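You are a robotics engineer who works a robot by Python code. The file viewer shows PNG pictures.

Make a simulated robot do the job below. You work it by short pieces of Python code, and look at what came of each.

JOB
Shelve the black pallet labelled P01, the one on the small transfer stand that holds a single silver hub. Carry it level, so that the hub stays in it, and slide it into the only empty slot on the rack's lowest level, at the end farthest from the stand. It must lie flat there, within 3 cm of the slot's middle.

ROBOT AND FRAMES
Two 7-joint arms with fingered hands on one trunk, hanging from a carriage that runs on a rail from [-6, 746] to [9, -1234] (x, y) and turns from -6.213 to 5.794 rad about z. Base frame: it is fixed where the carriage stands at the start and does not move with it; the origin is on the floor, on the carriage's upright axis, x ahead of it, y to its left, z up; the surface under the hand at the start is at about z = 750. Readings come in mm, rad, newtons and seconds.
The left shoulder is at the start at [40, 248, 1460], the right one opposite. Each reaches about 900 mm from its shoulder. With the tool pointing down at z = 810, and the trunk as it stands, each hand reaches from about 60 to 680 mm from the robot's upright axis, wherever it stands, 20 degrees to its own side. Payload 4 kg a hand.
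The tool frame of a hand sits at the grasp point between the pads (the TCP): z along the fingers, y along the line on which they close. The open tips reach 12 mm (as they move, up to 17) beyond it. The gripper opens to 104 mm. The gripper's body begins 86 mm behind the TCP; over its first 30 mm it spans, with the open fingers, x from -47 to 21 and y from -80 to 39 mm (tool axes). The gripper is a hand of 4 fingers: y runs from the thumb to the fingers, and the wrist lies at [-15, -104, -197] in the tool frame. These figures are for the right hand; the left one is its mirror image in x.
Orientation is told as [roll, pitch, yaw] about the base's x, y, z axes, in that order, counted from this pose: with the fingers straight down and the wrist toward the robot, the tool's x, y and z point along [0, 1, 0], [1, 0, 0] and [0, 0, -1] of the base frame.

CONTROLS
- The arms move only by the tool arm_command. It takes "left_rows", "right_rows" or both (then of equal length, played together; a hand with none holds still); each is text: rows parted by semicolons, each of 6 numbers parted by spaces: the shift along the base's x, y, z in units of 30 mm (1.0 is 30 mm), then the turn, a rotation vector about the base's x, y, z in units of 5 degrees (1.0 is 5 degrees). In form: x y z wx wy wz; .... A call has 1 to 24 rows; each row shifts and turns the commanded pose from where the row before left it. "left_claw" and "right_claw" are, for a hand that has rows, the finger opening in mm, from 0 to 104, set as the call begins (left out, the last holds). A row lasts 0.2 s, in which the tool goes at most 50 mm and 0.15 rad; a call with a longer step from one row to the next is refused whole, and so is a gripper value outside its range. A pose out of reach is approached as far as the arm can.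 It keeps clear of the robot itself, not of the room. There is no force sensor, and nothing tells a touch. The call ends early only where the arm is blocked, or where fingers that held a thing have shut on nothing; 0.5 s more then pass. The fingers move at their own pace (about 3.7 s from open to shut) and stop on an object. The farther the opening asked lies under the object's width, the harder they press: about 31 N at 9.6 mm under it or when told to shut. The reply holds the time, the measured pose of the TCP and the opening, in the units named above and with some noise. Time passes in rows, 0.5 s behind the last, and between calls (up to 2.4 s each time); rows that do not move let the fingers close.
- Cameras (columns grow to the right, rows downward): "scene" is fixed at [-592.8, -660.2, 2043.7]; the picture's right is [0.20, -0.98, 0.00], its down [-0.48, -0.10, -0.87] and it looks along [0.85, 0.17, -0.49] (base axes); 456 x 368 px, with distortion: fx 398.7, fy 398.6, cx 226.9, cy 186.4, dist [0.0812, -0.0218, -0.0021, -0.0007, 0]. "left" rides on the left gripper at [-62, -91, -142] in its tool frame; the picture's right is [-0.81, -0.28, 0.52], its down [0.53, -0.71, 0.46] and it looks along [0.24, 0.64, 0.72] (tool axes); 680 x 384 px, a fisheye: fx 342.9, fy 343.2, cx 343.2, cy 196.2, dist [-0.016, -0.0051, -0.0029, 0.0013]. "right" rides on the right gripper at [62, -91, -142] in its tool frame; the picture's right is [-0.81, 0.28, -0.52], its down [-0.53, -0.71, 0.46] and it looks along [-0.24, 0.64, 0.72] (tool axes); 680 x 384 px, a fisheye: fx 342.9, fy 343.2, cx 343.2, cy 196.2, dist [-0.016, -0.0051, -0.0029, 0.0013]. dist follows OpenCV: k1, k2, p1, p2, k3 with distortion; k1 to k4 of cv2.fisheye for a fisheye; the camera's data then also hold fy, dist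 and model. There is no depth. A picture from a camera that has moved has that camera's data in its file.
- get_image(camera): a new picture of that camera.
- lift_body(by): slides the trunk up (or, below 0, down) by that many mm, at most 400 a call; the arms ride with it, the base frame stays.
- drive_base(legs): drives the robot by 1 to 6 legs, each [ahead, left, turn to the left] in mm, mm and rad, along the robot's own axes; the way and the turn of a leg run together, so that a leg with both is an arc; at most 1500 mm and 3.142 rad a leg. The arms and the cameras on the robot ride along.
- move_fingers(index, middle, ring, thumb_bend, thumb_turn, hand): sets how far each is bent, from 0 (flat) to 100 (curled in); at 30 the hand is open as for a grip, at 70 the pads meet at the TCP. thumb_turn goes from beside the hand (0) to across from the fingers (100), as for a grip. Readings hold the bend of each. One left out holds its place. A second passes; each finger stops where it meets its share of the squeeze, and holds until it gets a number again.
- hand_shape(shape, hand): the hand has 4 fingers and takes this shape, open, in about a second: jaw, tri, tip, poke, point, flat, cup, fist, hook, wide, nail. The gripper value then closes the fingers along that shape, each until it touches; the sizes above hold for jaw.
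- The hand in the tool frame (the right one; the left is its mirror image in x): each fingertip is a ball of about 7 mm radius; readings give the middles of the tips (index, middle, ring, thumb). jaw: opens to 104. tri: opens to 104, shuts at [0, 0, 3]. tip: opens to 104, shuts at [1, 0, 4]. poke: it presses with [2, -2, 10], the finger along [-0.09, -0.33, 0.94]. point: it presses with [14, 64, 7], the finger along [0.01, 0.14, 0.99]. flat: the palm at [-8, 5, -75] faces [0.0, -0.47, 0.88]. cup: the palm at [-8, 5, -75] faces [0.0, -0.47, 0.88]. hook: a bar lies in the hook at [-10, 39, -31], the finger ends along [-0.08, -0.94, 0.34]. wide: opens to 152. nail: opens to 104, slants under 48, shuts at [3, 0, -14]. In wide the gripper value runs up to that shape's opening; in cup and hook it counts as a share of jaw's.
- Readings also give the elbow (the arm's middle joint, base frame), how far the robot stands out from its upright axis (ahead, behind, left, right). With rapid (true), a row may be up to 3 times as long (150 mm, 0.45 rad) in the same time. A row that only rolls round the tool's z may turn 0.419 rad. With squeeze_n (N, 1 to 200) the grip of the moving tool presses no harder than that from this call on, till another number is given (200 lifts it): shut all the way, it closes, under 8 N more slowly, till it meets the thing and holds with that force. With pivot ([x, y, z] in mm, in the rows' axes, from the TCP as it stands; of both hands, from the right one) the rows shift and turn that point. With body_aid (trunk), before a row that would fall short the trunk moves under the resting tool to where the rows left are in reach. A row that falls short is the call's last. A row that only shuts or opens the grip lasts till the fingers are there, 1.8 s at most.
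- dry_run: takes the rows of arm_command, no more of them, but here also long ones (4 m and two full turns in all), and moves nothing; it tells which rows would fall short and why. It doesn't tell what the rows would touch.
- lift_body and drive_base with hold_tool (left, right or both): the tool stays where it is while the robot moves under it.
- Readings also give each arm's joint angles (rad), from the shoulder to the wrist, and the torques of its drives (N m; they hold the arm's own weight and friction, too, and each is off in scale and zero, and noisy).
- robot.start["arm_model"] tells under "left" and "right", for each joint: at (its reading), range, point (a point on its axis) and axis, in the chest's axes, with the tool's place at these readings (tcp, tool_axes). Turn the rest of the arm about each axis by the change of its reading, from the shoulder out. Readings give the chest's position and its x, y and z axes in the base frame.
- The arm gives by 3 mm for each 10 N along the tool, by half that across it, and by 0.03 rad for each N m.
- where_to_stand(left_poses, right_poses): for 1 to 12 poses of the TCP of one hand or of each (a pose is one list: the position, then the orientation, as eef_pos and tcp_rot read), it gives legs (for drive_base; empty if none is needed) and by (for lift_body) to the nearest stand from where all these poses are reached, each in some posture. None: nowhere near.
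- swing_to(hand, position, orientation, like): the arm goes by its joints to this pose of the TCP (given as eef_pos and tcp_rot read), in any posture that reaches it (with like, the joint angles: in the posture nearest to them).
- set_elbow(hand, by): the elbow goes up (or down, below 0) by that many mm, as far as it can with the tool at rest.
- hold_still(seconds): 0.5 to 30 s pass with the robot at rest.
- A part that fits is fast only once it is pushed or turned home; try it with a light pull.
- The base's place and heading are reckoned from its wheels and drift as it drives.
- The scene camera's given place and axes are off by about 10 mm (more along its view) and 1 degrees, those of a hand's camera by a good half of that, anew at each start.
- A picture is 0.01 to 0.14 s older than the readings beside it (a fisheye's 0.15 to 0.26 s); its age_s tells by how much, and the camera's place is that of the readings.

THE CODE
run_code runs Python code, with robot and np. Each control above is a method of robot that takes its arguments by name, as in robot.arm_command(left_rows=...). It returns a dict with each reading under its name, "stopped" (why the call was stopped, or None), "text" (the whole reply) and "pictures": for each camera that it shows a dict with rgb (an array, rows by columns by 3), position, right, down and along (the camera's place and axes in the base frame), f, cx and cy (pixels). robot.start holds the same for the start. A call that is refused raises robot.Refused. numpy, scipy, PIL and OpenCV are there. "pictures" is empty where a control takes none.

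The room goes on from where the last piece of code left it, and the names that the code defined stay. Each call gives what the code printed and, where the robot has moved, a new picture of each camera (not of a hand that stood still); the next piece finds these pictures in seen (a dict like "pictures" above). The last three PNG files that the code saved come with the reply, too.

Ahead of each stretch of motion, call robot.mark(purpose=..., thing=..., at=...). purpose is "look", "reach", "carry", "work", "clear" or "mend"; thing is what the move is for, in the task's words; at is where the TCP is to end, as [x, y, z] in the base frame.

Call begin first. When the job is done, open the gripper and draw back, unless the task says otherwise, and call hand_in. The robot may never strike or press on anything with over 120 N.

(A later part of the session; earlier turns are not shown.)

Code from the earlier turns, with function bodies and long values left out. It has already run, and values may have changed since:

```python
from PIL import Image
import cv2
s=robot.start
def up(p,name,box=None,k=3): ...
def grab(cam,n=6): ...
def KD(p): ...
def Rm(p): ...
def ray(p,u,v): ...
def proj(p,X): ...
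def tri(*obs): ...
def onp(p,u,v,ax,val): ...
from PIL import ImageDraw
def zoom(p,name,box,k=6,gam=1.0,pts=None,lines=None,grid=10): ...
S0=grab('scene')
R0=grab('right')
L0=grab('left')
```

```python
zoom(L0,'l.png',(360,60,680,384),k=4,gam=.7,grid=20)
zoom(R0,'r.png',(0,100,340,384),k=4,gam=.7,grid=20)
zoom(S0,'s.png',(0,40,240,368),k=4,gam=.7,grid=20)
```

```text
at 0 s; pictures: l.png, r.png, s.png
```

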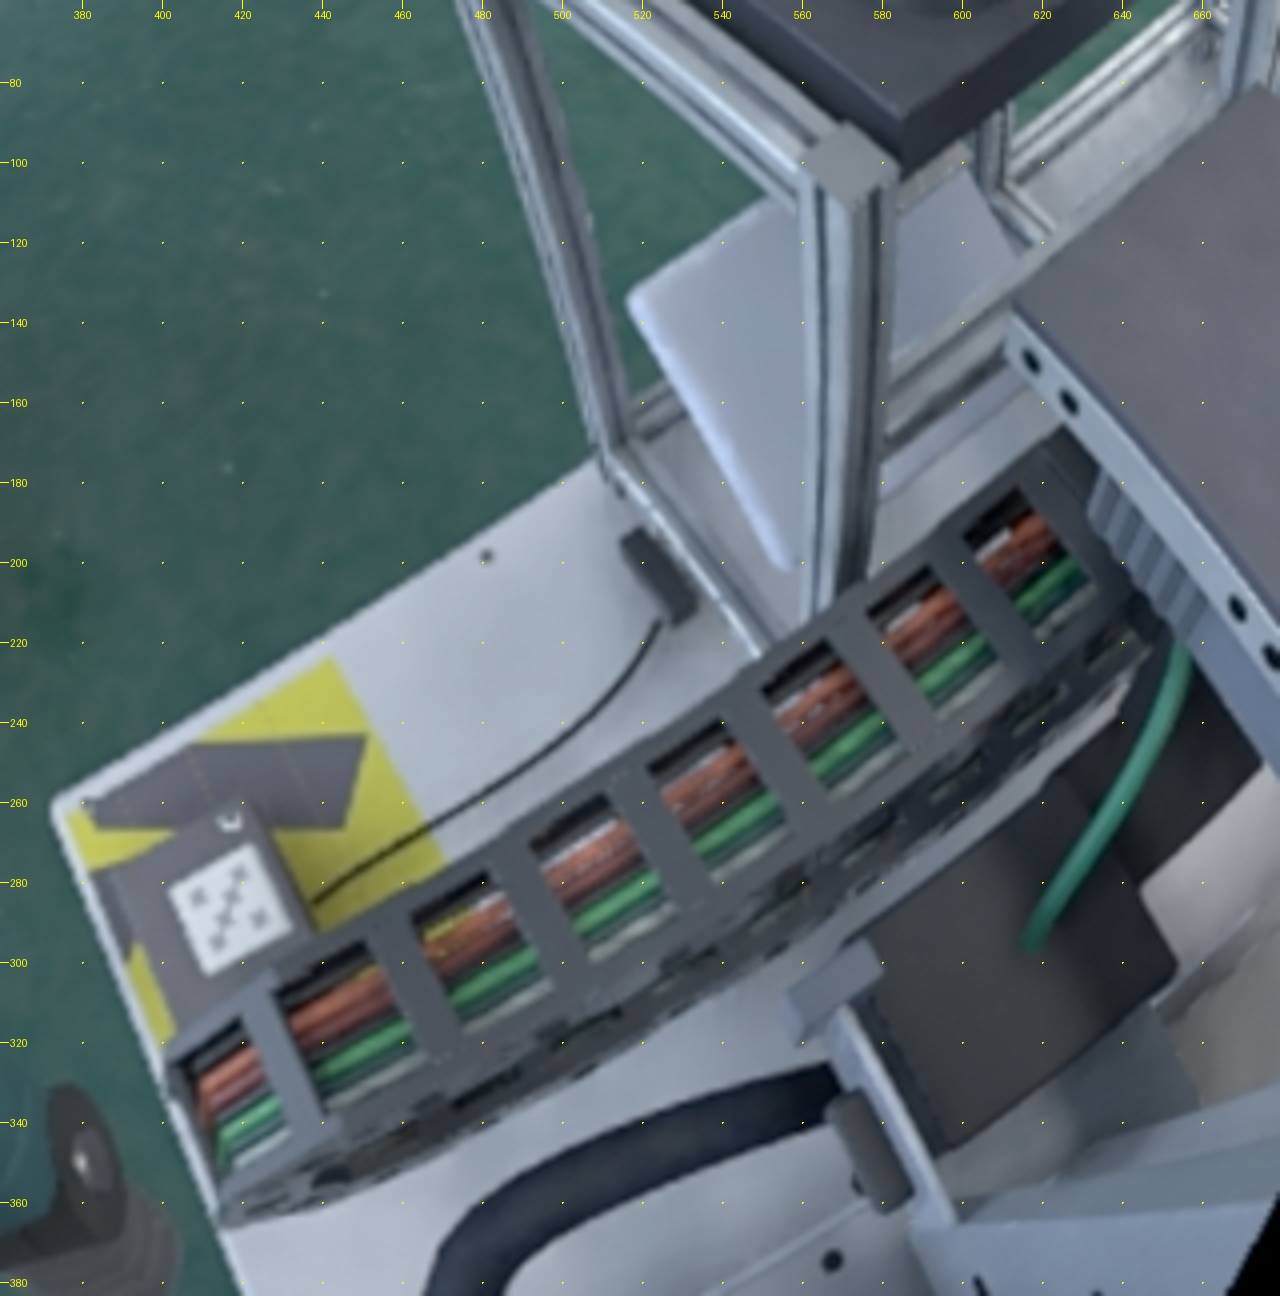

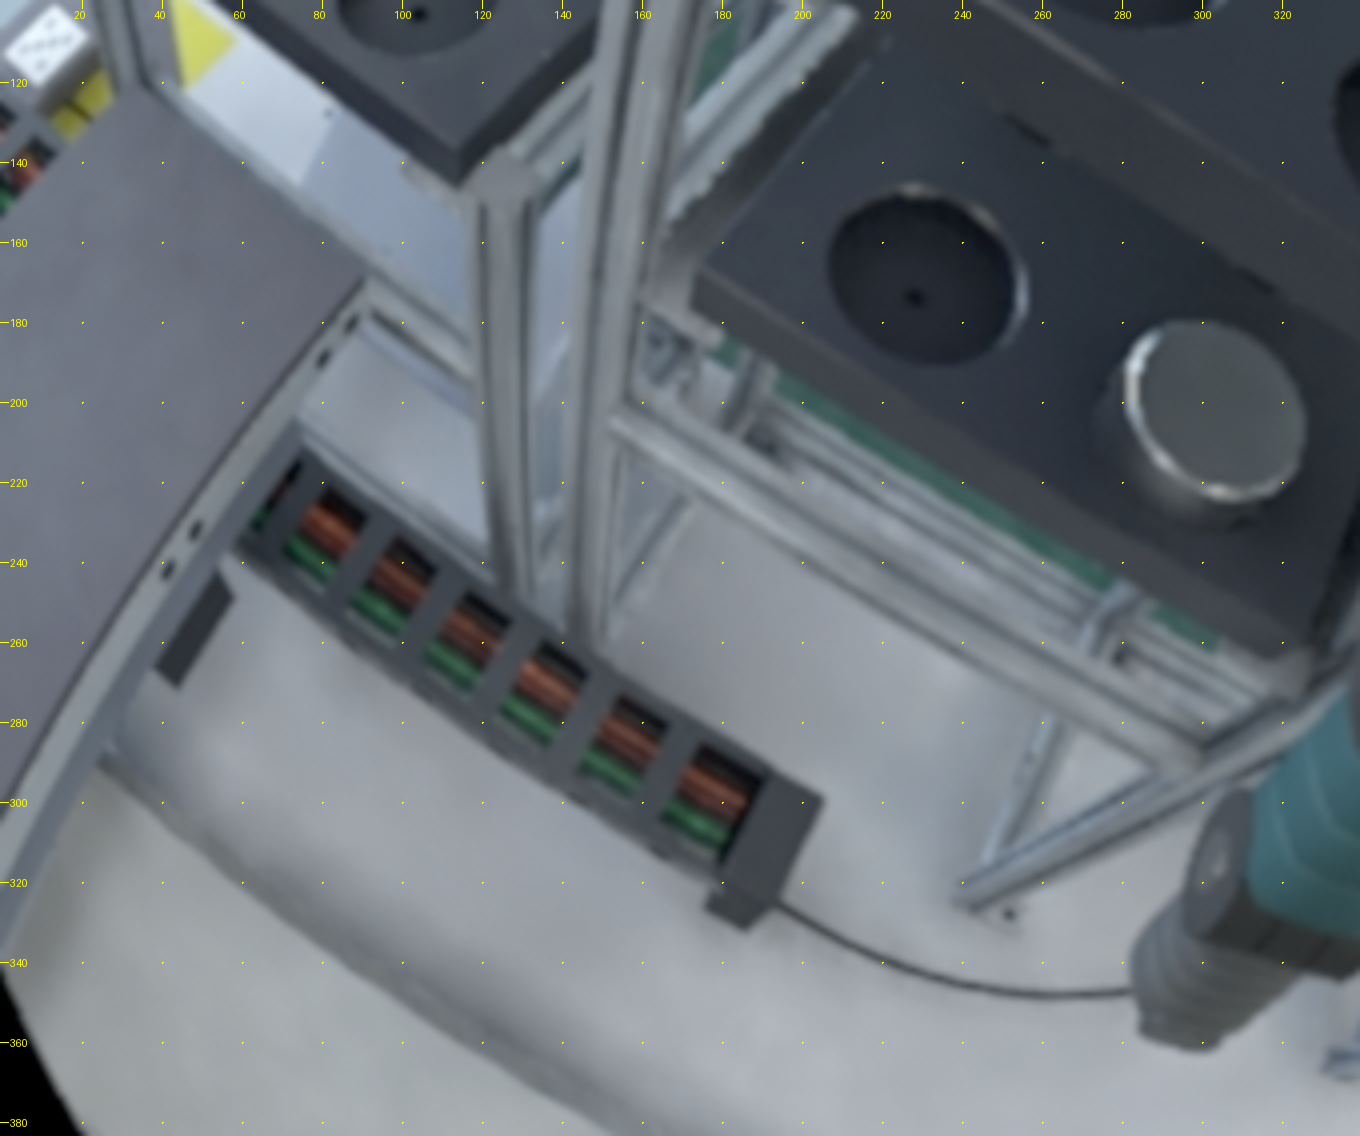

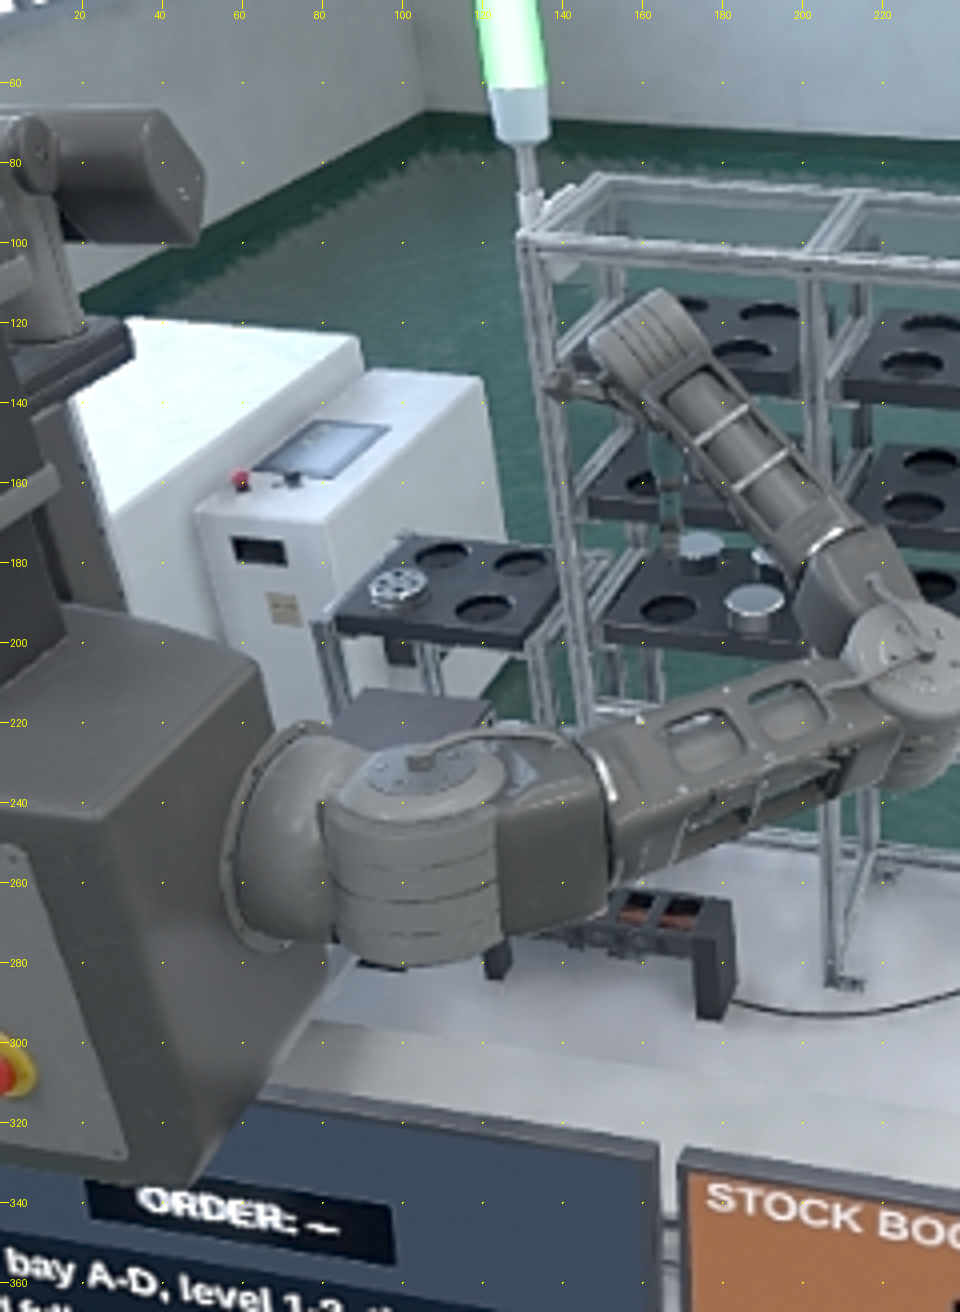

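```python
for uv in [(33,122),(18,140),(31,192),(0,130)]:
    print('S',uv,[onp(S0,*uv,0,x).tolist() for x in (50,300,400,500)])
for uv in [(598,365),(680,331),(680,357),(570,312),(560,308),(654,302),(625,255),(595,346),(616,296),(567,374),(672,384)]:
    print('L',uv,[onp(L0,*uv,2,z).tolist() for z in (750,900,1000,1100,1200)])
for uv in [(0,305),(0,152),(92,168),(0,335)]:
    print('R',uv,[onp(R0,*uv,2,z).tolist() for z in (1100,)])
print('tri foot',tri((R0,251.5,328),(S0,213.3,285.8)))
print('tri chain end',tri((R0,205,299),(S0,182,264.5)))
print('tri billet',tri((R0,303.5,202),(S0,188,190)))
print('tri pocket',tri((R0,230.5,168.5),(S0,166.3,191.5)))
print('tri corner',tri((R0,174,166),(S0,150.3,195.3)))
print('tri corner2',tri((R0,197,68),(S0,146.3,164)))
print('box',tri((R0,11,111),(L0,417,287)))
zoom(S0,'s.png',(0,50,100,220),k=7,gam=.6,grid=20)
zoom(L0,'l.png',(520,260,680,384),k=7,gam=.9,grid=20)
```

```text
S (33, 122) [[50.0, -154.7, 1768.9], [300.0, 41.9, 1662.0], [400.0, 120.6, 1619.2], [500.0, 199.2, 1576.4]]
S (18, 140) [[50.0, -111.9, 1728.2], [300.0, 101.4, 1605.4], [400.0, 186.7, 1556.4], [500.0, 272.0, 1507.3]]
S (31, 192) [[50.0, -107.3, 1609.5], [300.0, 107.8, 1440.6], [400.0, 193.8, 1373.0], [500.0, 279.8, 1305.5]]
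S (0, 130) [[50.0, -79.3, 1746.0], [300.0, 146.6, 1630.2], [400.0, 237.0, 1583.9], [500.0, 327.4, 1537.6]]
L (598, 365) [[449.8, 287.8, 750.0], [464.3, 310.8, 900.0], [473.9, 326.0, 1000.0], [483.6, 341.3, 1100.0], [493.2, 356.6, 1200.0]]
L (680, 331) [[393.6, 109.8, 750.0], [420.5, 172.1, 900.0], [438.4, 213.6, 1000.0], [456.3, 255.1, 1100.0], [474.2, 296.7, 1200.0]]
L (680, 357) [[349.5, 133.3, 750.0], [386.1, 190.4, 900.0], [410.5, 228.5, 1000.0], [435.0, 266.5, 1100.0], [459.4, 304.6, 1200.0]]
L (570, 312) [[571.6, 288.8, 750.0], [559.2, 311.6, 900.0], [550.8, 326.7, 1000.0], [542.5, 341.8, 1100.0], [534.2, 357.0, 1200.0]]
L (560, 308) [[589.8, 302.0, 750.0], [573.3, 321.8, 900.0], [562.3, 335.0, 1000.0], [551.3, 348.2, 1100.0], [540.3, 361.4, 1200.0]]
L (654, 302) [[480.4, 131.0, 750.0], [488.1, 188.6, 900.0], [493.2, 227.0, 1000.0], [498.4, 265.4, 1100.0], [503.5, 303.8, 1200.0]]
L (625, 255) [[596.2, 132.0, 750.0], [578.3, 189.4, 900.0], [566.4, 227.6, 1000.0], [554.4, 265.9, 1100.0], [542.5, 304.2, 1200.0]]
L (595, 346) [[485.7, 277.1, 750.0], [492.2, 302.4, 900.0], [496.5, 319.3, 1000.0], [500.9, 336.1, 1100.0], [505.2, 353.0, 1200.0]]
L (616, 296) [[541.9, 193.9, 750.0], [536.0, 237.6, 900.0], [532.1, 266.8, 1000.0], [528.1, 295.9, 1100.0], [524.2, 325.0, 1200.0]]
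L (567, 374) [[469.7, 346.9, 750.0], [479.8, 356.8, 900.0], [486.5, 363.4, 1000.0], [493.2, 370.0, 1100.0], [499.9, 376.6, 1200.0]]
L (672, 384) [[314.5, 170.7, 750.0], [358.8, 219.6, 900.0], [388.4, 252.1, 1000.0], [418.0, 284.7, 1100.0], [447.6, 317.2, 1200.0]]
R (0, 305) [[449.4, 48.2, 1100.0]]
R (0, 152) [[601.4, 196.5, 1100.0]]
R (92, 168) [[676.9, 51.9, 1100.0]]
R (0, 335) [[418.6, 29.3, 1100.0]]
tri foot (array([ 701.5, -325.6,  768.7]), [10.4, 10.4])
tri chain end (array([ 674.6, -195.4,  894.3]), [9.5, 9.5])
tri billet (array([ 741.5, -220.1, 1226.8]), [10.5, 10.5])
tri pocket (array([ 726. , -132.4, 1222.2]), [9.4, 9.4])
tri corner (array([ 683.9,  -82.2, 1226.2]), [7.2, 7.2])
tri corner2 (array([ 664.1,  -88.5, 1375.6]), [7.8, 7.8])
box (array([770.8, 529.4, 790.4]), [1.1, 1.1])
at 0 s; pictures: s.png, l.png
```

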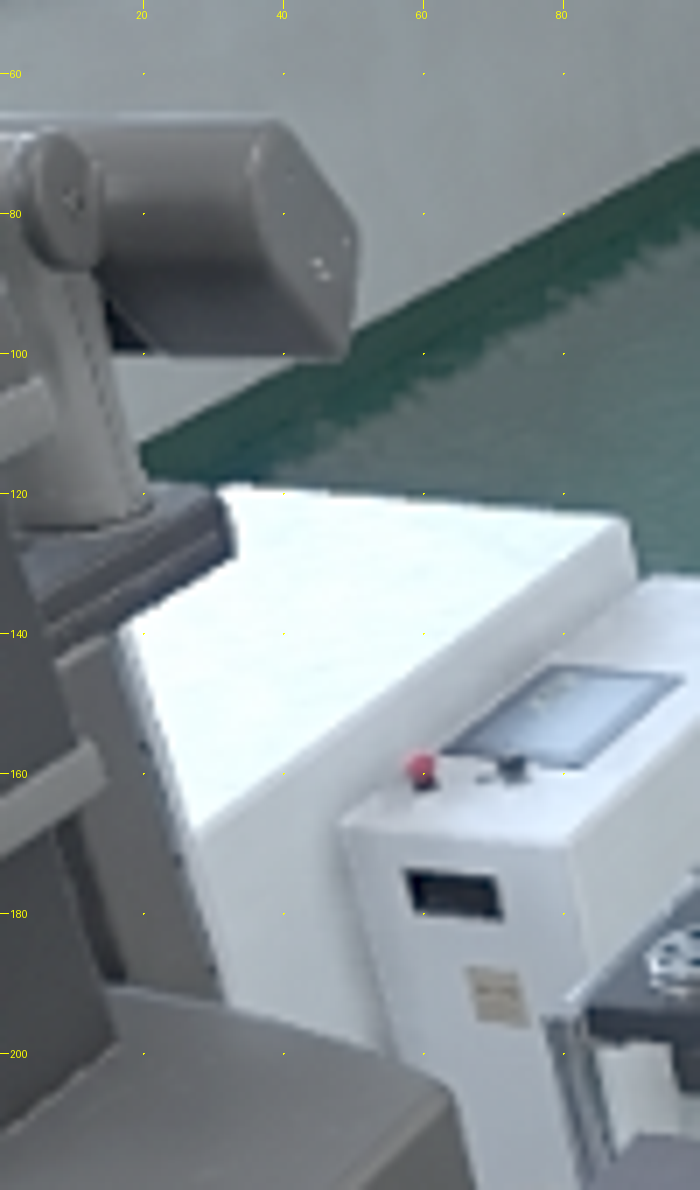

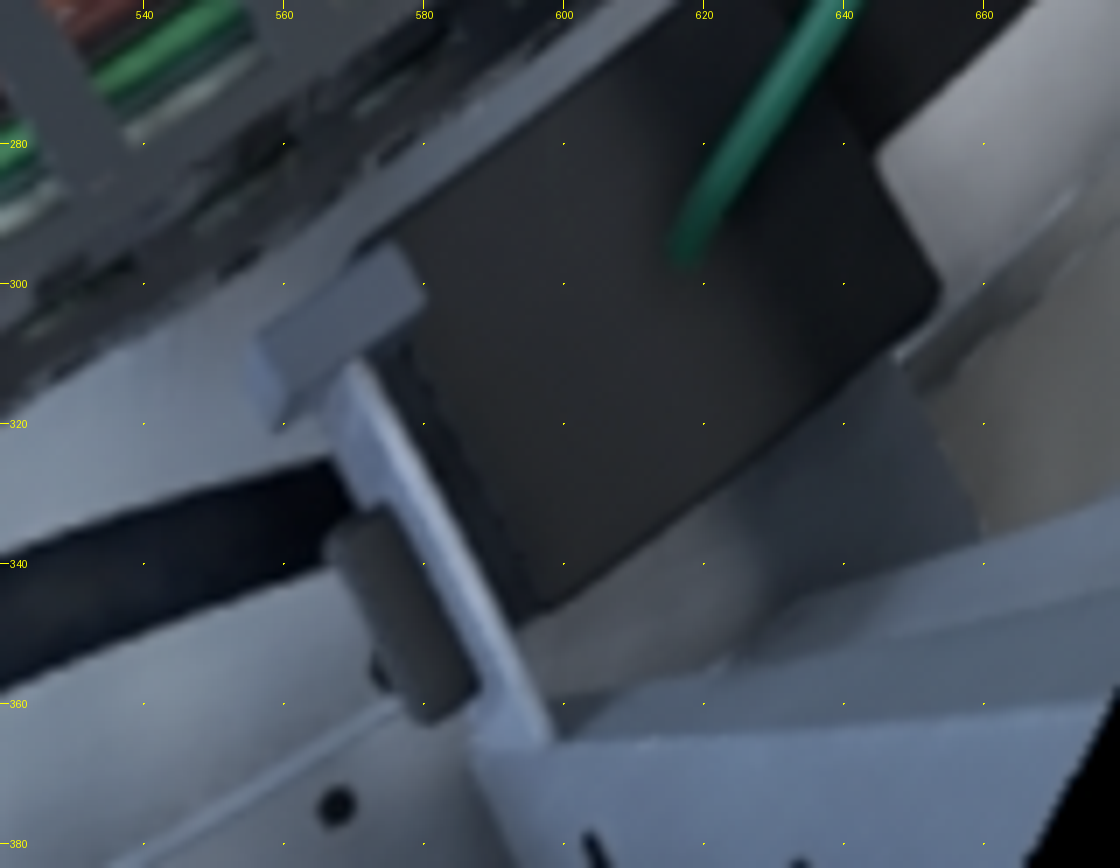

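```python
from scipy.spatial.transform import Rotation as Rot
from scipy.optimize import least_squares
AM=robot.start['arm_model']
RB=np.array([[0,1,0],[1,0,0],[0,0,-1.]]).T
def Rtool(rpy): return Rot.from_euler('xyz',rpy).as_matrix()@RB
def rpy_of(R): return Rot.from_matrix(R@RB.T).as_euler('xyz')
def fk(h,q):
    m=AM[h]; R=np.eye(3); t=np.zeros(3); pts=[]
    for i in range(7):
        p=np.array(m['point'][i]); a=np.array(m['axis'][i]); a=a/np.linalg.norm(a)
        pts.append(R@p+t)
        Ri=Rot.from_rotvec(a*(q[i]-m['at'][i])).as_matrix()
        t=R@(p-Ri@p)+t; R=R@Ri
    return R@np.array(m['tcp'])+t, R@np.array(m['tool_axes']).T, np.array(pts)
def ik(h,P,R,q0,chest):
    lo,hi=np.array(AM[h]['range']).T
    def f(q):
        p,r,_=fk(h,q); return np.r_[p+chest-P,300*Rot.from_matrix(r@R.T).as_rotvec(),1*(q-q0)]
    s=least_squares(f,np.clip(q0,lo+1e-3,hi-1e-3),bounds=(lo,hi)); return s.x,np.linalg.norm(s.fun[:6])
def rows(dP,dW):
    return '; '.join(' '.join('%.4f'%x for x in np.r_[np.array(p)/30.,np.degrees(w)/5.]) for p,w in zip(dP,dW))
def ease(n,e=3):
    w=np.ones(n)
    for i in range(min(e,n//2)):
        w[i]=w[-1-i]=(i+1)/(e+1)
    return w/w.sum()
def line(dp,dw=(0,0,0),n=10,e=2):
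    w=ease(n,e); return rows(np.outer(w,dp),np.outer(w,dw))
def show(r,h='right'):
    for k in ['stopped','t',h+'_eef_pos',h+'_tcp_rot',h+'_opening',h+'_bend',h+'_fingertips',h+'_joint angles',h+'_joint torques',h+'_elbow','robot x, y, heading','chest position','stands out']:
        print(k,r.get(k))
RG=np.array([[0,-1,0],[0,0,-1],[1,0,0.]]).T
ax=np.array([1,0,-1.])/2**.5
ch=np.array([0,0,1460.8])
for sg in (1,-1):
    q=np.array(AM['right']['at']);P0=np.array([596.4,-214.5,1383.6]);P1=np.array([580,-190,1270.])
    print(sg)
    for s_ in np.linspace(0,1,9):
        R=Rot.from_rotvec(sg*ax*np.pi*s_).as_matrix()@RB; P=P0+(P1-P0)*s_
        q,e=ik('right',P,R,q,ch)
        tips=np.array([[6,70,10],[-35,70,8],[0,-68,10],[75,-91,-142]])@R.T+P
        print(round(s_,2),q.round(2),round(e,1),(fk('right',q)[2][[3,5]]+ch).round(0).tolist(),tips[:,0].max().round())
print(robot.dry_run(right_rows=line(P1-P0,ax*np.pi,24,2))['text'])
print([onp(R0,*uv,2,750) for uv in [(25,290),(150,383)]],[onp(S0,*uv,2,750) for uv in [(76,295),(395,345)]])
for x in (0,100,200): print([onp(S0,*uv,0,x) for uv in [(66,314),(164,325),(170,327),(410,365)]])
```

```text
1
0.0 [ 1.41  0.83 -1.04  1.8  -2.09  1.57 -2.31] 0.0 [[277.0, -470.0, 1438.0], [492.0, -230.0, 1581.0]] 666.0
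0.12 [ 1.31  0.9  -0.98  1.86 -2.09  1.51 -1.95] 0.0 [[260.0, -485.0, 1419.0], [482.0, -251.0, 1559.0]] 664.0
0.25 [ 1.18  0.96 -0.91  1.94 -2.11  1.43 -1.56] 0.0 [[238.0, -500.0, 1400.0], [467.0, -265.0, 1531.0]] 657.0
0.38 [ 1.05  1.01 -0.85  2.03 -2.17  1.34 -1.15] 0.0 [[216.0, -511.0, 1383.0], [447.0, -272.0, 1500.0]] 646.0
0.5 [ 0.91  1.04 -0.8   2.11 -2.28  1.27 -0.72] 0.0 [[198.0, -516.0, 1364.0], [427.0, -268.0, 1467.0]] 632.0
0.62 [ 0.76  1.01 -0.74  2.18 -2.43  1.25 -0.28] 0.0 [[187.0, -512.0, 1339.0], [408.0, -254.0, 1436.0]] 619.0
0.75 [ 0.63  0.93 -0.69  2.22 -2.62  1.29  0.14] 0.0 [[183.0, -496.0, 1305.0], [393.0, -232.0, 1409.0]] 606.0
0.88 [ 0.53  0.79 -0.65  2.23 -2.8   1.37  0.5 ] 0.0 [[182.0, -466.0, 1265.0], [384.0, -204.0, 1388.0]] 596.0
1.0 [ 0.7   0.83 -0.91  2.2  -2.86  1.4   1.07] 0.0 [[208.0, -471.0, 1292.0], [383.0, -175.0, 1374.0]] 590.0
-1
0.0 [ 1.41  0.83 -1.04  1.8  -2.09  1.57 -2.31] 0.0 [[277.0, -470.0, 1438.0], [492.0, -230.0, 1581.0]] 666.0
0.12 [ 1.45  0.8  -1.14  1.81 -2.14  1.58 -2.62] 0.0 [[287.0, -461.0, 1445.0], [490.0, -200.0, 1567.0]] 671.0
0.25 [ 1.49  0.77 -1.24  1.85 -2.2   1.57 -2.91] 0.0 [[292.0, -454.0, 1450.0], [482.0, -173.0, 1546.0]] 671.0
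0.38 [ 2.02  0.74 -1.94  1.91 -2.02  1.26 -3.  ] 0.0 [[278.0, -445.0, 1564.0], [467.0, -150.0, 1519.0]] 664.0
0.5 [ 2.49  0.36 -2.57  1.98 -1.89  0.8  -3.  ] 1.4 [[249.0, -346.0, 1691.0], [447.0, -136.0, 1487.0]] 652.0
0.62 [ 2.42  0.32 -2.57  2.1  -2.22  0.91 -3.  ] 30.8 [[267.0, -333.0, 1679.0], [409.0, -121.0, 1435.0]] 636.0
0.75 [ 2.36  0.2  -2.57  2.19 -2.42  1.05 -3.  ] 77.2 [[285.0, -297.0, 1670.0], [366.0, -99.0, 1389.0]] 619.0
0.88 [ 2.57 -0.17 -2.57  2.33 -2.3   0.99 -3.  ] 131.2 [[235.0, -179.0, 1713.0], [296.0, -67.0, 1384.0]] 602.0
1.0 [ 2.86 -0.4  -2.57  2.49 -2.44  0.73 -3.  ] 156.3 [[146.0, -106.0, 1734.0], [256.0, -89.0, 1399.0]] 590.0
every row is in reach
right fingertips at the last pose, as now bent (base frame): [[584.0, -196.0, 1211.0], [585.0, -179.0, 1210.0], [581.0, -162.0, 1210.0], [583.0, -190.0, 1328.0]]
[array([475.3, 175.6, 750. ]), array([ 472.4, -168. ,  750. ])] [array([559.7, 250.2, 750. ]), array([  565.4, -1079.2,   750. ])]
[array([   0. , -153.9, 1311.1]), array([   0. , -395.4, 1325. ]), array([   0. , -409.3, 1321.6]), array([   0. , -911. , 1333.6])]
[array([ 100. ,  -68.5, 1187.5]), array([ 100. , -350.7, 1203.7]), array([ 100. , -366.9, 1199.8]), array([ 100. , -953.3, 1213.8])]
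[array([ 200. ,   16.9, 1063.9]), array([ 200. , -306.1, 1082.5]), array([ 200. , -324.6, 1078. ]), array([ 200. , -995.6, 1094. ])]
at 0 s; pictures: scene
```

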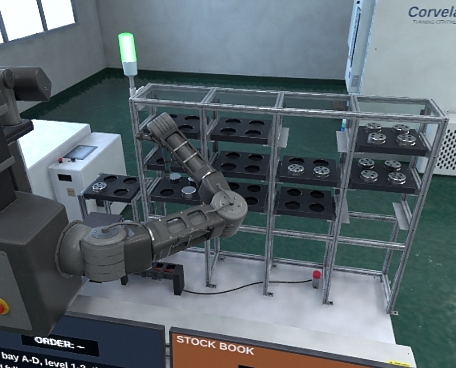

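```python
def ik_el(h,P,R,q0,chest,ez):
    def f(q):
        p,r,pts=fk(h,q); return np.r_[p+chest-P,300*Rot.from_matrix(r@R.T).as_rotvec(),0.2*(pts[3][2]+chest[2]-ez)]
    s=least_squares(f,q0); return s.x,np.linalg.norm(s.fun[:6])
qq=np.array([ 0.9,0.83,-1.1,2.0,-2.5,1.2,1.07])
for cz in (1460,1540):
  c=np.array([0,0,cz])
  for P in [(580,-190,1270),(742,-85,1169),(520,-130,1200),(520,-250,1200),(742,-250,1169)]:
    for ez in (-180,-100,-30):
        q,e=ik_el('right',np.array(P),RG,qq,c,cz+ez)
        print(cz,P,q.round(2),round(e,1),(fk('right',q)[2][3]+c).round())
```

```text
1460 (580, -190, 1270) [ 0.66  0.8  -0.85  2.21 -2.88  1.41  1.03] 0.0 [ 204. -465. 1280.]
1460 (580, -190, 1270) [ 1.05  0.94 -1.27  2.21 -2.77  1.33  1.29] 0.0 [ 231. -493. 1360.]
1460 (580, -190, 1270) [ 1.45  0.96 -1.7   2.21 -2.7   1.24  1.5 ] 0.0 [ 249. -497. 1430.]
1460 (742, -85, 1169) [ 0.93  0.32 -1.14  1.35 -2.99  1.06  1.08] 0.0 [ 301. -325. 1280.]
1460 (742, -85, 1169) [ 1.25  0.38 -1.62  1.35 -2.77  0.98  1.41] 0.0 [ 336. -341. 1360.]
1460 (742, -85, 1169) [ 1.52  0.32 -2.02  1.35 -2.61  0.88  1.68] 0.0 [ 356. -323. 1430.]
1460 (520, -130, 1200) [ 0.75  0.76 -1.25  2.25 -3.1   1.47  1.34] 0.0 [ 220. -452. 1280.]
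1460 (520, -130, 1200) [ 1.17  0.8  -1.67  2.25 -2.97  1.44  1.62] 0.0 [ 268. -459. 1360.]
1460 (520, -130, 1200) [ 1.51  0.73 -2.01  2.25 -2.87  1.38  1.85] 0.0 [ 299. -444. 1430.]
1460 (520, -250, 1200) [ 0.22  1.   -0.66  2.33 -3.02  1.19  1.09] 0.0 [ 105. -512. 1280.]
1460 (520, -250, 1200) [ 0.77  1.19 -1.26  2.33 -2.99  1.15  1.39] 0.0 [ 151. -538. 1360.]
1460 (520, -250, 1200) [ 1.45  1.17 -1.98  2.33 -2.98  1.11  1.65] 0.0 [ 189. -536. 1430.]
1460 (742, -250, 1169) [ 0.79  0.65 -0.94  1.49 -2.83  0.9   0.86] 0.0 [ 247. -424. 1280.]
1460 (742, -250, 1169) [ 1.16  0.75 -1.49  1.49 -2.73  0.8   1.22] 0.0 [ 277. -448. 1360.]
1460 (742, -250, 1169) [ 1.5   0.71 -1.99  1.49 -2.69  0.7   1.54] 0.0 [ 303. -439. 1430.]
1540 (580, -190, 1270) [ 0.64  0.84 -1.04  2.11 -3.02  1.24  1.18] 0.0 [ 193. -472. 1360.]
1540 (580, -190, 1270) [ 1.09  0.93 -1.54  2.11 -2.93  1.2   1.48] 0.0 [ 236. -489. 1440.]
1540 (580, -190, 1270) [ 1.49  0.88 -1.98  2.11 -2.88  1.14  1.72] 0.0 [ 267. -480. 1510.]
1540 (742, -85, 1169) [ 0.95  0.29 -1.35  1.17 -3.03  0.89  1.28] 0.0 [ 304. -313. 1360.]
1540 (742, -85, 1169) [ 1.29  0.27 -1.91  1.17 -2.8   0.82  1.67] 0.0 [ 344. -308. 1440.]
1540 (742, -85, 1169) [ 1.55  0.1  -2.41  1.17 -2.6   0.7   2.05] 0.0 [ 364. -260. 1510.]
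1540 (520, -130, 1200) [ 0.78  0.76 -1.47  2.1  -3.22  1.33  1.52] 0.0 [ 223. -449. 1360.]
1540 (520, -130, 1200) [ 1.22  0.71 -1.94  2.1  -3.09  1.34  1.83] 0.0 [ 285. -439. 1440.]
1540 (520, -130, 1200) [ 1.54  0.56 -2.27  2.1  -2.98  1.31  2.11] 0.0 [ 326. -402. 1510.]
1540 (520, -250, 1200) [ 0.27  1.01 -0.9   2.18 -3.21  1.04  1.27] 0.0 [ 110. -511. 1360.]
1540 (520, -250, 1200) [ 0.96  1.12 -1.66  2.18 -3.2   1.06  1.64] 0.0 [ 177. -526. 1440.]
1540 (520, -250, 1200) [ 1.52  1.   -2.29  2.18 -3.18  1.08  1.95] 0.0 [ 235. -508. 1510.]
1540 (742, -250, 1169) [ 0.83  0.63 -1.16  1.33 -2.92  0.72  1.07] 0.0 [ 254. -415. 1360.]
1540 (742, -250, 1169) [ 1.22  0.66 -1.79  1.33 -2.87  0.65  1.53] 0.0 [ 297. -423. 1440.]
1540 (742, -250, 1169) [ 1.54  0.51 -2.33  1.33 -2.88  0.57  2.  ] 0.0 [ 333. -388. 1510.]
at 0 s; pictures: none, as the robot has not moved
```

```python
HP=np.array([[16,70,10],[-38,72,8],[0,-68,10],[24,74,-30],[-47,74,-30],[80,-91,-142],[21,39,-100],[-47,39,-100]])
q0=np.array(AM['right']['at'])
for P1,ez in [((580,-190,1270),1380),((560,-200,1280),1400),((540,-200,1280),1400)]:
    q1,e=ik_el('right',np.array(P1),RG,np.array([1.05,.94,-1.27,2.2,.35,-1.33,-1.85]),ch,ez)
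    print(P1,q1.round(2),e)
    for s_ in np.linspace(0,1,13):
        q=q0+(q1-q0)*s_; p,R,pts=fk('right',q); p=p+ch
        H=HP@R.T+p
        a=P0;b=np.array(P1);d=(b-a)/np.linalg.norm(b-a); off=np.linalg.norm((p-a)-d*np.clip((p-a)@d,0,np.linalg.norm(b-a)))
        print(round(s_,2),p.round(),'max',H.max(0).round(),'min',H.min(0).round(),'wrist',(pts[5]+ch).round(),round(off))
```

```text
(580, -190, 1270) [ 1.15  0.96 -1.39  2.2   0.39 -1.3  -1.79] 3.54697936223444e-13
0.0 [ 596. -214. 1384.] max [ 670. -134. 1526.] min [ 505. -261. 1374.] wrist [ 492. -230. 1581.] 0
0.08 [ 578. -141. 1375.] max [ 659. -112. 1534.] min [ 484. -205. 1356.] wrist [ 488. -223. 1562.] 72
0.17 [ 550.  -75. 1383.] max [ 636.  -38. 1547.] min [ 466. -154. 1355.] wrist [ 483. -216. 1543.] 143
0.25 [ 521.  -24. 1409.] max [ 608.   15. 1562.] min [ 454. -113. 1373.] wrist [ 477. -210. 1524.] 205
0.33 [ 502.    8. 1446.] max [ 585.   46. 1575.] min [ 434. -119. 1405.] wrist [ 470. -205. 1506.] 250
0.42 [ 498.   21. 1485.] max [ 580.   54. 1579.] min [ 431. -137. 1432.] wrist [ 462. -200. 1487.] 275
0.5 [ 512.   16. 1516.] max [ 594.   51. 1571.] min [ 446. -160. 1437.] wrist [ 453. -195. 1469.] 279
0.58 [ 540.   -4. 1529.] max [ 618.   36. 1558.] min [ 478. -184. 1427.] wrist [ 443. -191. 1452.] 262
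0.67 [ 575.  -35. 1517.] max [ 644.    9. 1558.] min [ 504. -207. 1406.] wrist [ 433. -187. 1435.] 225
0.75 [ 606.  -72. 1478.] max [ 668.  -27. 1532.] min [ 505. -228. 1372.] wrist [ 421. -183. 1419.] 172
0.83 [ 622. -111. 1418.] max [ 672.  -67. 1480.] min [ 493. -246. 1327.] wrist [ 409. -180. 1403.] 112
0.92 [ 614. -151. 1344.] max [ 646. -107. 1412.] min [ 470. -260. 1264.] wrist [ 396. -177. 1388.] 59
1.0 [ 580. -190. 1270.] max [ 590. -143. 1361.] min [ 438. -270. 1196.] wrist [ 383. -175. 1374.] 0
(560, -200, 1280) [ 1.24  1.02 -1.46  2.29  0.42 -1.31 -1.75] 1.4685328032309584e-12
0.0 [ 596. -214. 1384.] max [ 670. -134. 1526.] min [ 505. -261. 1374.] wrist [ 492. -230. 1581.] 0
0.08 [ 576. -141. 1375.] max [ 658. -113. 1535.] min [ 482. -206. 1357.] wrist [ 486. -223. 1563.] 72
0.17 [ 546.  -76. 1384.] max [ 632.  -40. 1549.] min [ 463. -156. 1356.] wrist [ 479. -217. 1545.] 143
0.25 [ 515.  -26. 1410.] max [ 602.   14. 1564.] min [ 448. -114. 1374.] wrist [ 471. -211. 1527.] 205
0.33 [ 493.    6. 1447.] max [ 576.   44. 1577.] min [ 426. -120. 1404.] wrist [ 462. -206. 1509.] 252
0.42 [ 487.   19. 1486.] max [ 568.   53. 1582.] min [ 420. -138. 1432.] wrist [ 453. -202. 1491.] 278
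0.5 [ 498.   14. 1517.] max [ 581.   50. 1575.] min [ 433. -161. 1438.] wrist [ 442. -198. 1474.] 282
0.58 [ 525.   -6. 1531.] max [ 603.   36. 1561.] min [ 464. -186. 1430.] wrist [ 431. -195. 1457.] 265
0.67 [ 559.  -36. 1520.] max [ 627.    9. 1562.] min [ 492. -210. 1409.] wrist [ 419. -192. 1441.] 228
0.75 [ 589.  -73. 1483.] max [ 650.  -28. 1537.] min [ 491. -233. 1377.] wrist [ 406. -189. 1426.] 173
0.83 [ 603. -115. 1424.] max [ 653.  -70. 1487.] min [ 478. -252. 1334.] wrist [ 392. -187. 1411.] 108
0.92 [ 595. -157. 1352.] max [ 627. -113. 1420.] min [ 453. -268. 1272.] wrist [ 378. -186. 1397.] 54
1.0 [ 560. -200. 1280.] max [ 570. -153. 1371.] min [ 418. -280. 1206.] wrist [ 363. -185. 1384.] 0
(540, -200, 1280) [ 1.22  1.05 -1.47  2.35  0.4  -1.34 -1.72] 3.5065338286191444e-12
0.0 [ 596. -214. 1384.] max [ 670. -134. 1526.] min [ 505. -261. 1374.] wrist [ 492. -230. 1581.] 0
0.08 [ 575. -141. 1375.] max [ 657. -112. 1534.] min [ 481. -205. 1357.] wrist [ 484. -223. 1563.] 72
0.17 [ 544.  -75. 1384.] max [ 630.  -39. 1548.] min [ 460. -155. 1356.] wrist [ 476. -216. 1544.] 143
0.25 [ 511.  -25. 1409.] max [ 598.   15. 1563.] min [ 444. -113. 1373.] wrist [ 467. -211. 1525.] 206
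0.33 [ 487.    7. 1446.] max [ 570.   46. 1575.] min [ 419. -119. 1404.] wrist [ 457. -206. 1507.] 254
0.42 [ 478.   20. 1485.] max [ 560.   54. 1580.] min [ 411. -138. 1431.] wrist [ 445. -201. 1489.] 282
0.5 [ 488.   15. 1516.] max [ 571.   52. 1573.] min [ 422. -160. 1437.] wrist [ 433. -197. 1472.] 287
0.58 [ 513.   -4. 1530.] max [ 591.   38. 1559.] min [ 452. -185. 1428.] wrist [ 420. -194. 1455.] 269
0.67 [ 545.  -35. 1519.] max [ 614.   11. 1561.] min [ 480. -209. 1408.] wrist [ 406. -191. 1439.] 231
0.75 [ 574.  -72. 1481.] max [ 635.  -25. 1535.] min [ 477. -232. 1375.] wrist [ 392. -189. 1424.] 174
0.83 [ 587. -113. 1422.] max [ 636.  -68. 1485.] min [ 462. -251. 1333.] wrist [ 376. -187. 1410.] 109
0.92 [ 577. -156. 1351.] max [ 608. -112. 1419.] min [ 435. -267. 1271.] wrist [ 360. -186. 1396.] 53
1.0 [ 540. -200. 1280.] max [ 550. -153. 1371.] min [ 398. -280. 1206.] wrist [ 343. -185. 1384.] 0
at 0 s; pictures: none, as the robot has not moved
```

```python
def simj(h,qa,qb,c,n=9):
    a=fk(h,qa)[0]+c;b=fk(h,qb)[0]+c
    hp=HP*([1,1,1] if h=='right' else [-1,1,1])
    for s_ in np.linspace(0,1,n):
        q=qa+(qb-qa)*s_; p,R,pts=fk(h,q); p=p+c
        H=hp@R.T+p
        d=(b-a)/np.linalg.norm(b-a); off=np.linalg.norm((p-a)-d*np.clip((p-a)@d,0,np.linalg.norm(b-a)))
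        print(round(s_,2),p.round(),'max',H.max(0).round(),'min',H.min(0).round(),'wrist',(pts[5]+c).round(),'el',(pts[3]+c).round(),round(off))
Rs=Rtool(robot.start['right_tcp_rot']); CAMR=Rm(R0)@Rs; CAMP=Rs.T@(R0['position']-np.array(robot.start['right_eef_pos']))
print(CAMR,CAMP)
def vcam(p,R):
    c=dict(R0); M=CAMR@R.T; c['position']=p+R@CAMP; c['right'],c['down'],c['along']=M; return c
q1,e=ik_el('right',np.array((560,-100,1270)),RG,np.array([1.05,.94,-1.27,2.2,.35,-1.33,-1.85]),ch,1400); print(q1.round(2))
qm=np.array([1.55,0.96,-1.65,2.2,-0.8,-0.12,-1.95])
simj('right',q0,qm,ch); simj('right',qm,q1,ch)
p,R,_=fk('right',qm); c=vcam(p+ch,R); print(c['position'],Rm(c))
print(proj(c,[(450,270,1100),(450,270,1400),(450,270,1600),(330,270,1400),(690,118,1170),(400,118,1100)]).round())
```

```text
[[-0.8099  0.2768 -0.5172]
 [-0.534  -0.7128  0.4547]
 [-0.2428  0.6444  0.7252]] [  61.7  -90.7 -141.8]
[ 1.35  0.69 -1.61  2.17  0.4  -1.47 -1.58]
0.0 [ 596. -214. 1384.] max [ 670. -134. 1526.] min [ 505. -261. 1374.] wrist [ 492. -230. 1581.] el [ 277. -470. 1438.] 0
0.12 [ 579. -150. 1372.] max [ 659. -112. 1527.] min [ 481. -208. 1357.] wrist [ 483. -216. 1563.] el [ 275. -474. 1441.] 32
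0.25 [ 550.  -91. 1368.] max [ 636.  -55. 1530.] min [ 458. -160. 1345.] wrist [ 473. -205. 1544.] el [ 272. -477. 1443.] 52
0.38 [ 517.  -40. 1373.] max [6.050e+02 1.000e+00 1.536e+03] min [ 439. -119. 1343.] wrist [ 462. -195. 1524.] el [ 269. -480. 1445.] 60
0.5 [ 4.840e+02 -1.000e+00  1.387e+03] max [ 572.   42. 1542.] min [ 418.  -86. 1350.] wrist [ 450. -188. 1504.] el [ 266. -483. 1447.] 58
0.62 [ 459.   27. 1407.] max [ 543.   68. 1546.] min [ 393.  -92. 1364.] wrist [ 438. -182. 1484.] el [ 262. -486. 1449.] 48
0.75 [ 446.   42. 1429.] max [ 528.   79. 1546.] min [ 380. -102. 1378.] wrist [ 424. -178. 1465.] el [ 259. -490. 1451.] 32
0.88 [ 447.   45. 1448.] max [ 530.   77. 1538.] min [ 381. -118. 1384.] wrist [ 409. -176. 1446.] el [ 255. -493. 1452.] 18
1.0 [ 459.   37. 1458.] max [ 541.   70. 1523.] min [ 396. -136. 1375.] wrist [ 393. -175. 1427.] el [ 251. -496. 1454.] 0
0.0 [ 459.   37. 1458.] max [ 541.   70. 1523.] min [ 396. -136. 1375.] wrist [ 393. -175. 1427.] el [ 251. -496. 1454.] 0
0.12 [ 487.   32. 1472.] max [ 564.   70. 1512.] min [ 429. -146. 1373.] wrist [ 391. -163. 1420.] el [ 259. -489. 1448.] 31
0.25 [ 518.   21. 1472.] max [ 585.   62. 1516.] min [ 463. -156. 1366.] wrist [ 388. -152. 1413.] el [ 267. -482. 1442.] 58
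0.38 [ 547.    5. 1459.] max [ 610.   49. 1510.] min [ 471. -165. 1353.] wrist [ 385. -141. 1406.] el [ 274. -474. 1436.] 77
0.5 [ 570.  -14. 1433.] max [ 628.   31. 1492.] min [ 472. -172. 1334.] wrist [ 382. -129. 1399.] el [ 280. -466. 1429.] 86
0.62 [ 585.  -35. 1398.] max [ 634.   10. 1462.] min [ 467. -178. 1310.] wrist [ 378. -118. 1393.] el [ 287. -458. 1423.] 82
0.75 [ 589.  -56. 1356.] max [ 626.  -13. 1423.] min [ 455. -181. 1275.] wrist [ 373. -107. 1386.] el [ 292. -449. 1415.] 66
0.88 [ 580.  -78. 1312.] max [ 605.  -33. 1380.] min [ 438. -181. 1233.] wrist [ 368.  -96. 1380.] el [ 298. -441. 1408.] 38
1.0 [ 560. -100. 1270.] max [ 570.  -53. 1361.] min [ 418. -180. 1196.] wrist [ 363.  -85. 1374.] el [ 302. -432. 1400.] 0
[ 426.56254551 -132.78393075 1506.46409353] [[ 0.01545656 -0.26600325 -0.96387549]
 [-0.93310035  0.34252693 -0.10950446]
 [ 0.35922414  0.90115998 -0.2428731 ]]
[[524. 298.]
 [340. 303.]
 [172. 288.]
 [338. 399.]
 [535. 106.]
 [603. 320.]]
at 0 s; pictures: none, as the robot has not moved
```

```python
robot.mark(purpose="reach",thing="black pallet P01",at=[742,115,1169])
p,R,_=fk('right',qm)
r=robot.swing_to(hand='right',position=(p+ch).tolist(),orientation=rpy_of(R).tolist(),like=qm.tolist())
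show(r)
def grabr(n=5,cam='right'):
    rs=[robot.get_image(camera=cam) for i in range(n)]
    ps=[x['pictures'][cam] for x in rs]
    p=dict(ps[-1]); p['rgb']=np.clip(np.mean([q['rgb'].astype(float) for q in ps[1:]],0),0,255).astype(np.uint8)
    for k in ['position','right','down','along']: p[k]=np.mean([np.array(q[k]) for q in ps[1:]],0)
    p['rd']={k:v for k,v in rs[-1].items() if k not in('pictures','text')}
    return p
R1=grabr(); print(R1['rd'].keys()); r1=r
zoom(R1,'r.png',(0,0,680,384),k=2,gam=.8,grid=20)
```

```text
Traceback (most recent call last):
  File "code10", line 4, in <module>
    r=robot.swing_to(hand='right',position=(p+ch).tolist(),orientation=rpy_of(R).tolist(),like=qm.tolist())
Refused: it found no way there; nothing moved
at 0 s; pictures: scene
```

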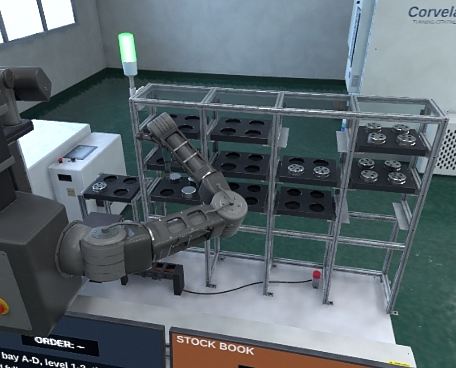

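```python
def grabr(n=5,cam='right'):
    rs=[robot.get_image(camera=cam) for i in range(n)]
    ps=[x['pictures'][cam] for x in rs]
    p=dict(ps[-1]); p['rgb']=np.clip(np.mean([q['rgb'].astype(float) for q in ps[1:]],0),0,255).astype(np.uint8)
    for k in ['position','right','down','along']: p[k]=np.mean([np.array(q[k]) for q in ps[1:]],0)
    p['rd']={k:v for k,v in rs[-1].items() if k not in('pictures','text')}
    return p
def poses2rows(Ps,Rs_):
    return rows(np.diff(Ps,axis=0),[Rot.from_matrix(b@a.T).as_rotvec() for a,b in zip(Rs_[:-1],Rs_[1:])])
ss=np.r_[0,np.cumsum(ease(11,2))]*0.55
F=[fk('right',q0+(qm-q0)*s_) for s_ in ss]
rw=poses2rows([f[0] for f in F],[f[1] for f in F]); print(rw)
d=robot.dry_run(right_rows=rw); print(d['text'])
if 'every row' in d['text']:
    r=robot.arm_command(right_rows=rw,right_claw=56); show(r); r1=r
    R1=grabr(); print(R1['rd'].keys())
    zoom(R1,'r.png',(0,0,680,384),k=2,gam=.8,grid=20)
```

```text
-0.0637 0.3558 -0.0776 0.3306 0.0010 0.2959; -0.1656 0.7074 -0.1407 0.6851 0.0314 0.5634; -0.3357 1.0400 -0.1681 1.0817 0.1215 0.7709; -0.4246 0.9989 -0.1075 1.1367 0.2115 0.6778; -0.4925 0.9420 -0.0388 1.1810 0.3005 0.5804; -0.5365 0.8722 0.0350 1.2147 0.3875 0.4793; -0.5550 0.7919 0.1101 1.2378 0.4715 0.3754; -0.5477 0.7039 0.1825 1.2506 0.5516 0.2694; -0.5152 0.6105 0.2481 1.2534 0.6271 0.1621; -0.3139 0.3535 0.1966 0.8322 0.4578 0.0484; -0.1457 0.1605 0.1062 0.4141 0.2402 0.0063
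every row is in reach
right fingertips at the last pose, as now bent (base frame): [[525.0, 39.0, 1394.0], [528.0, 31.0, 1380.0], [532.0, 19.0, 1368.0], [418.0, -9.0, 1396.0]]
stopped None
t 2.6
right_eef_pos [472.3, 10.3, 1394.4]
right_tcp_rot [0.982, 0.053, 0.383]
right_opening 55.3
right_bend [49.0, 49.0, 48.0, 48.0, 100.0]
right_fingertips [[7.0, 33.7, 3.9], [-10.8, 35.1, 4.5], [-26.8, 36.4, -0.1], [0.1, -36.2, 3.0]]
right_joint angles [1.005, 0.733, -0.813, 2.023, -1.641, 0.986, -2.089]
right_joint torques [13.03, 0.26, 9.47, 1.72, -0.02, -1.04, 0.7]
right_elbow [268.1, -449.1, 1339.1]
robot x, y, heading [-2.3, 3.2, 0.002]
chest position [0.6, 0.6, 1460.8]
stands out [681.0, 94.0, 549.0, 529.0]
dict_keys(['stopped', 'taken'])
at 3 s; pictures: scene, right, r.png
```

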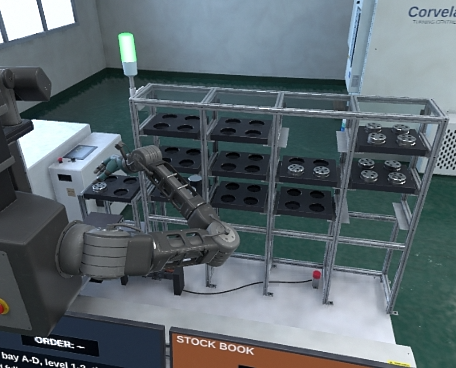

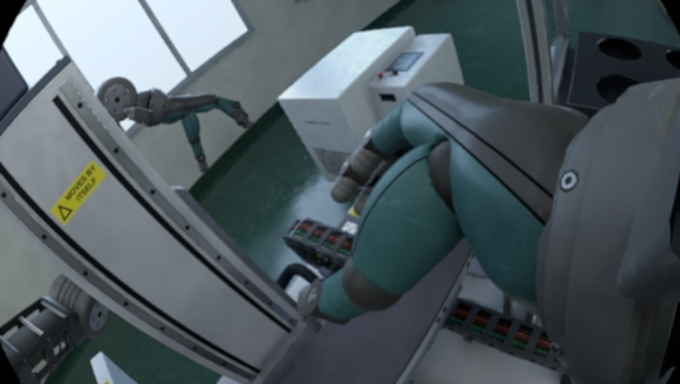

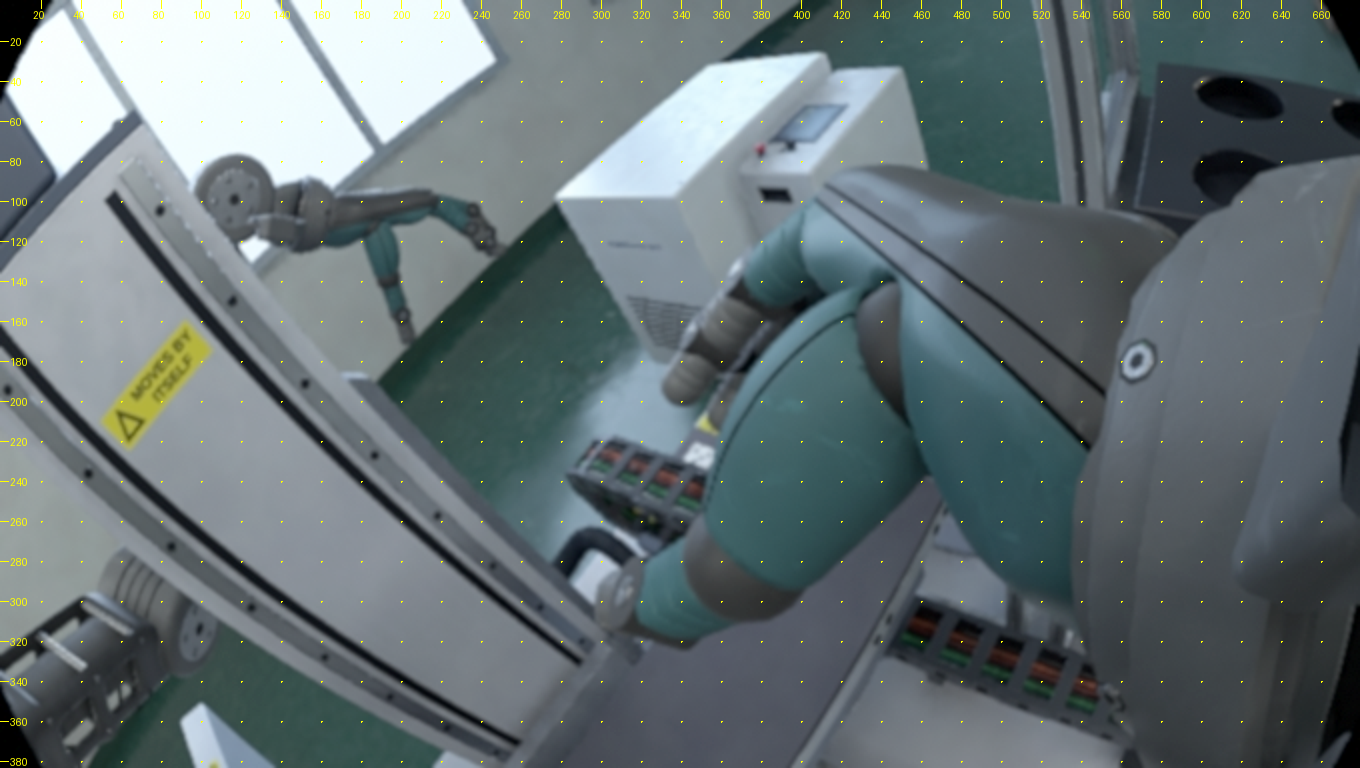

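```python
S1=grabr(6,'scene')
print(R1['position'])
for uv in [(70,62),(66,55),(0,135),(0,200),(100,295),(220,370),(170,187),(300,318),(183,187),(320,325),(27,87),(0,45),(0,118)]:
    print(uv,[onp(R1,*uv,1,y).tolist() for y in (200,230,260)])
for uv in [(265,383),(310,328),(397,383),(440,305),(470,250)]:
    print(uv,onp(R1,*uv,2,1102))
for uv in [(100,352),(90,358),(135,383)]:
    print(uv,[onp(R1,*uv,2,z).tolist() for z in (1300,1200,1100,900)])
print(proj(R1,[(500.2+.6,469.4+.6,24.8+1460.8),(204.0, 472.5, 1295.2),(604.5-60.3,455.4+.4,1287.5-1.7)]))
zoom(R1,'r.png',(80,60,280,190),k=6,gam=.8,grid=10)
zoom(S1,'s.png',(60,70,290,300),k=5,gam=.8,grid=10)
zoom(R1,'r2.png',(200,200,600,384),k=3.4,gam=.7,grid=20)
```

```text
[ 427.   -99.4 1527.9]
(70, 62) [[456.0, 200.0, 1563.3], [458.9, 230.0, 1566.8], [461.8, 260.0, 1570.3]]
(66, 55) [[456.5, 200.0, 1570.5], [459.5, 230.0, 1574.8], [462.4, 260.0, 1579.1]]
(0, 135) [[374.0, 200.0, 1564.9], [368.7, 230.0, 1568.6], [363.3, 260.0, 1572.3]]
(0, 200) [[337.4, 200.0, 1530.1], [328.5, 230.0, 1530.3], [319.5, 260.0, 1530.6]]
(100, 295) [[333.8, 200.0, 1403.8], [324.5, 230.0, 1391.4], [315.1, 260.0, 1379.0]]
(220, 370) [[331.3, 200.0, 1224.6], [321.7, 230.0, 1194.2], [312.1, 260.0, 1163.8]]
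(170, 187) [[455.0, 200.0, 1417.7], [457.8, 230.0, 1406.6], [460.6, 260.0, 1395.6]]
(300, 318) [[447.6, 200.0, 1164.6], [449.7, 230.0, 1128.2], [451.7, 260.0, 1091.8]]
(183, 187) [[463.9, 200.0, 1408.1], [467.6, 230.0, 1396.1], [471.3, 260.0, 1384.1]]
(320, 325) [[458.0, 200.0, 1118.3], [461.1, 230.0, 1077.3], [464.2, 260.0, 1036.3]]
(27, 87) [[415.7, 200.0, 1574.7], [414.5, 230.0, 1579.4], [413.4, 260.0, 1584.1]]
(0, 45) [[415.8, 200.0, 1622.0], [414.7, 230.0, 1631.4], [413.6, 260.0, 1640.8]]
(0, 118) [[382.5, 200.0, 1574.7], [378.1, 230.0, 1579.4], [373.6, 260.0, 1584.1]]
(265, 383) [ 333.8  228.7 1102. ]
(310, 328) [ 446.8  223.8 1102. ]
(397, 383) [ 445.    57.9 1102. ]
(440, 305) [ 565.    64.6 1102. ]
(470, 250) [ 659.9   64.3 1102. ]
(100, 352) [[217.0, 330.1, 1300.0], [124.9, 518.6, 1200.0], [32.7, 707.1, 1100.0], [-151.6, 1084.0, 900.0]]
(90, 358) [[191.0, 345.3, 1300.0], [87.4, 540.4, 1200.0], [-16.2, 735.5, 1100.0], [-223.3, 1125.7, 900.0]]
(135, 383) [[256.4, 218.2, 1300.0], [181.6, 357.6, 1200.0], [106.8, 496.9, 1100.0], [-42.9, 775.6, 900.0]]
[[117.01829285 105.50778398]
 [ 85.2608863  311.88739351]
 [208.58540894 174.60359656]]
at 3 s; pictures: r.png, s.png, r2.png
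```

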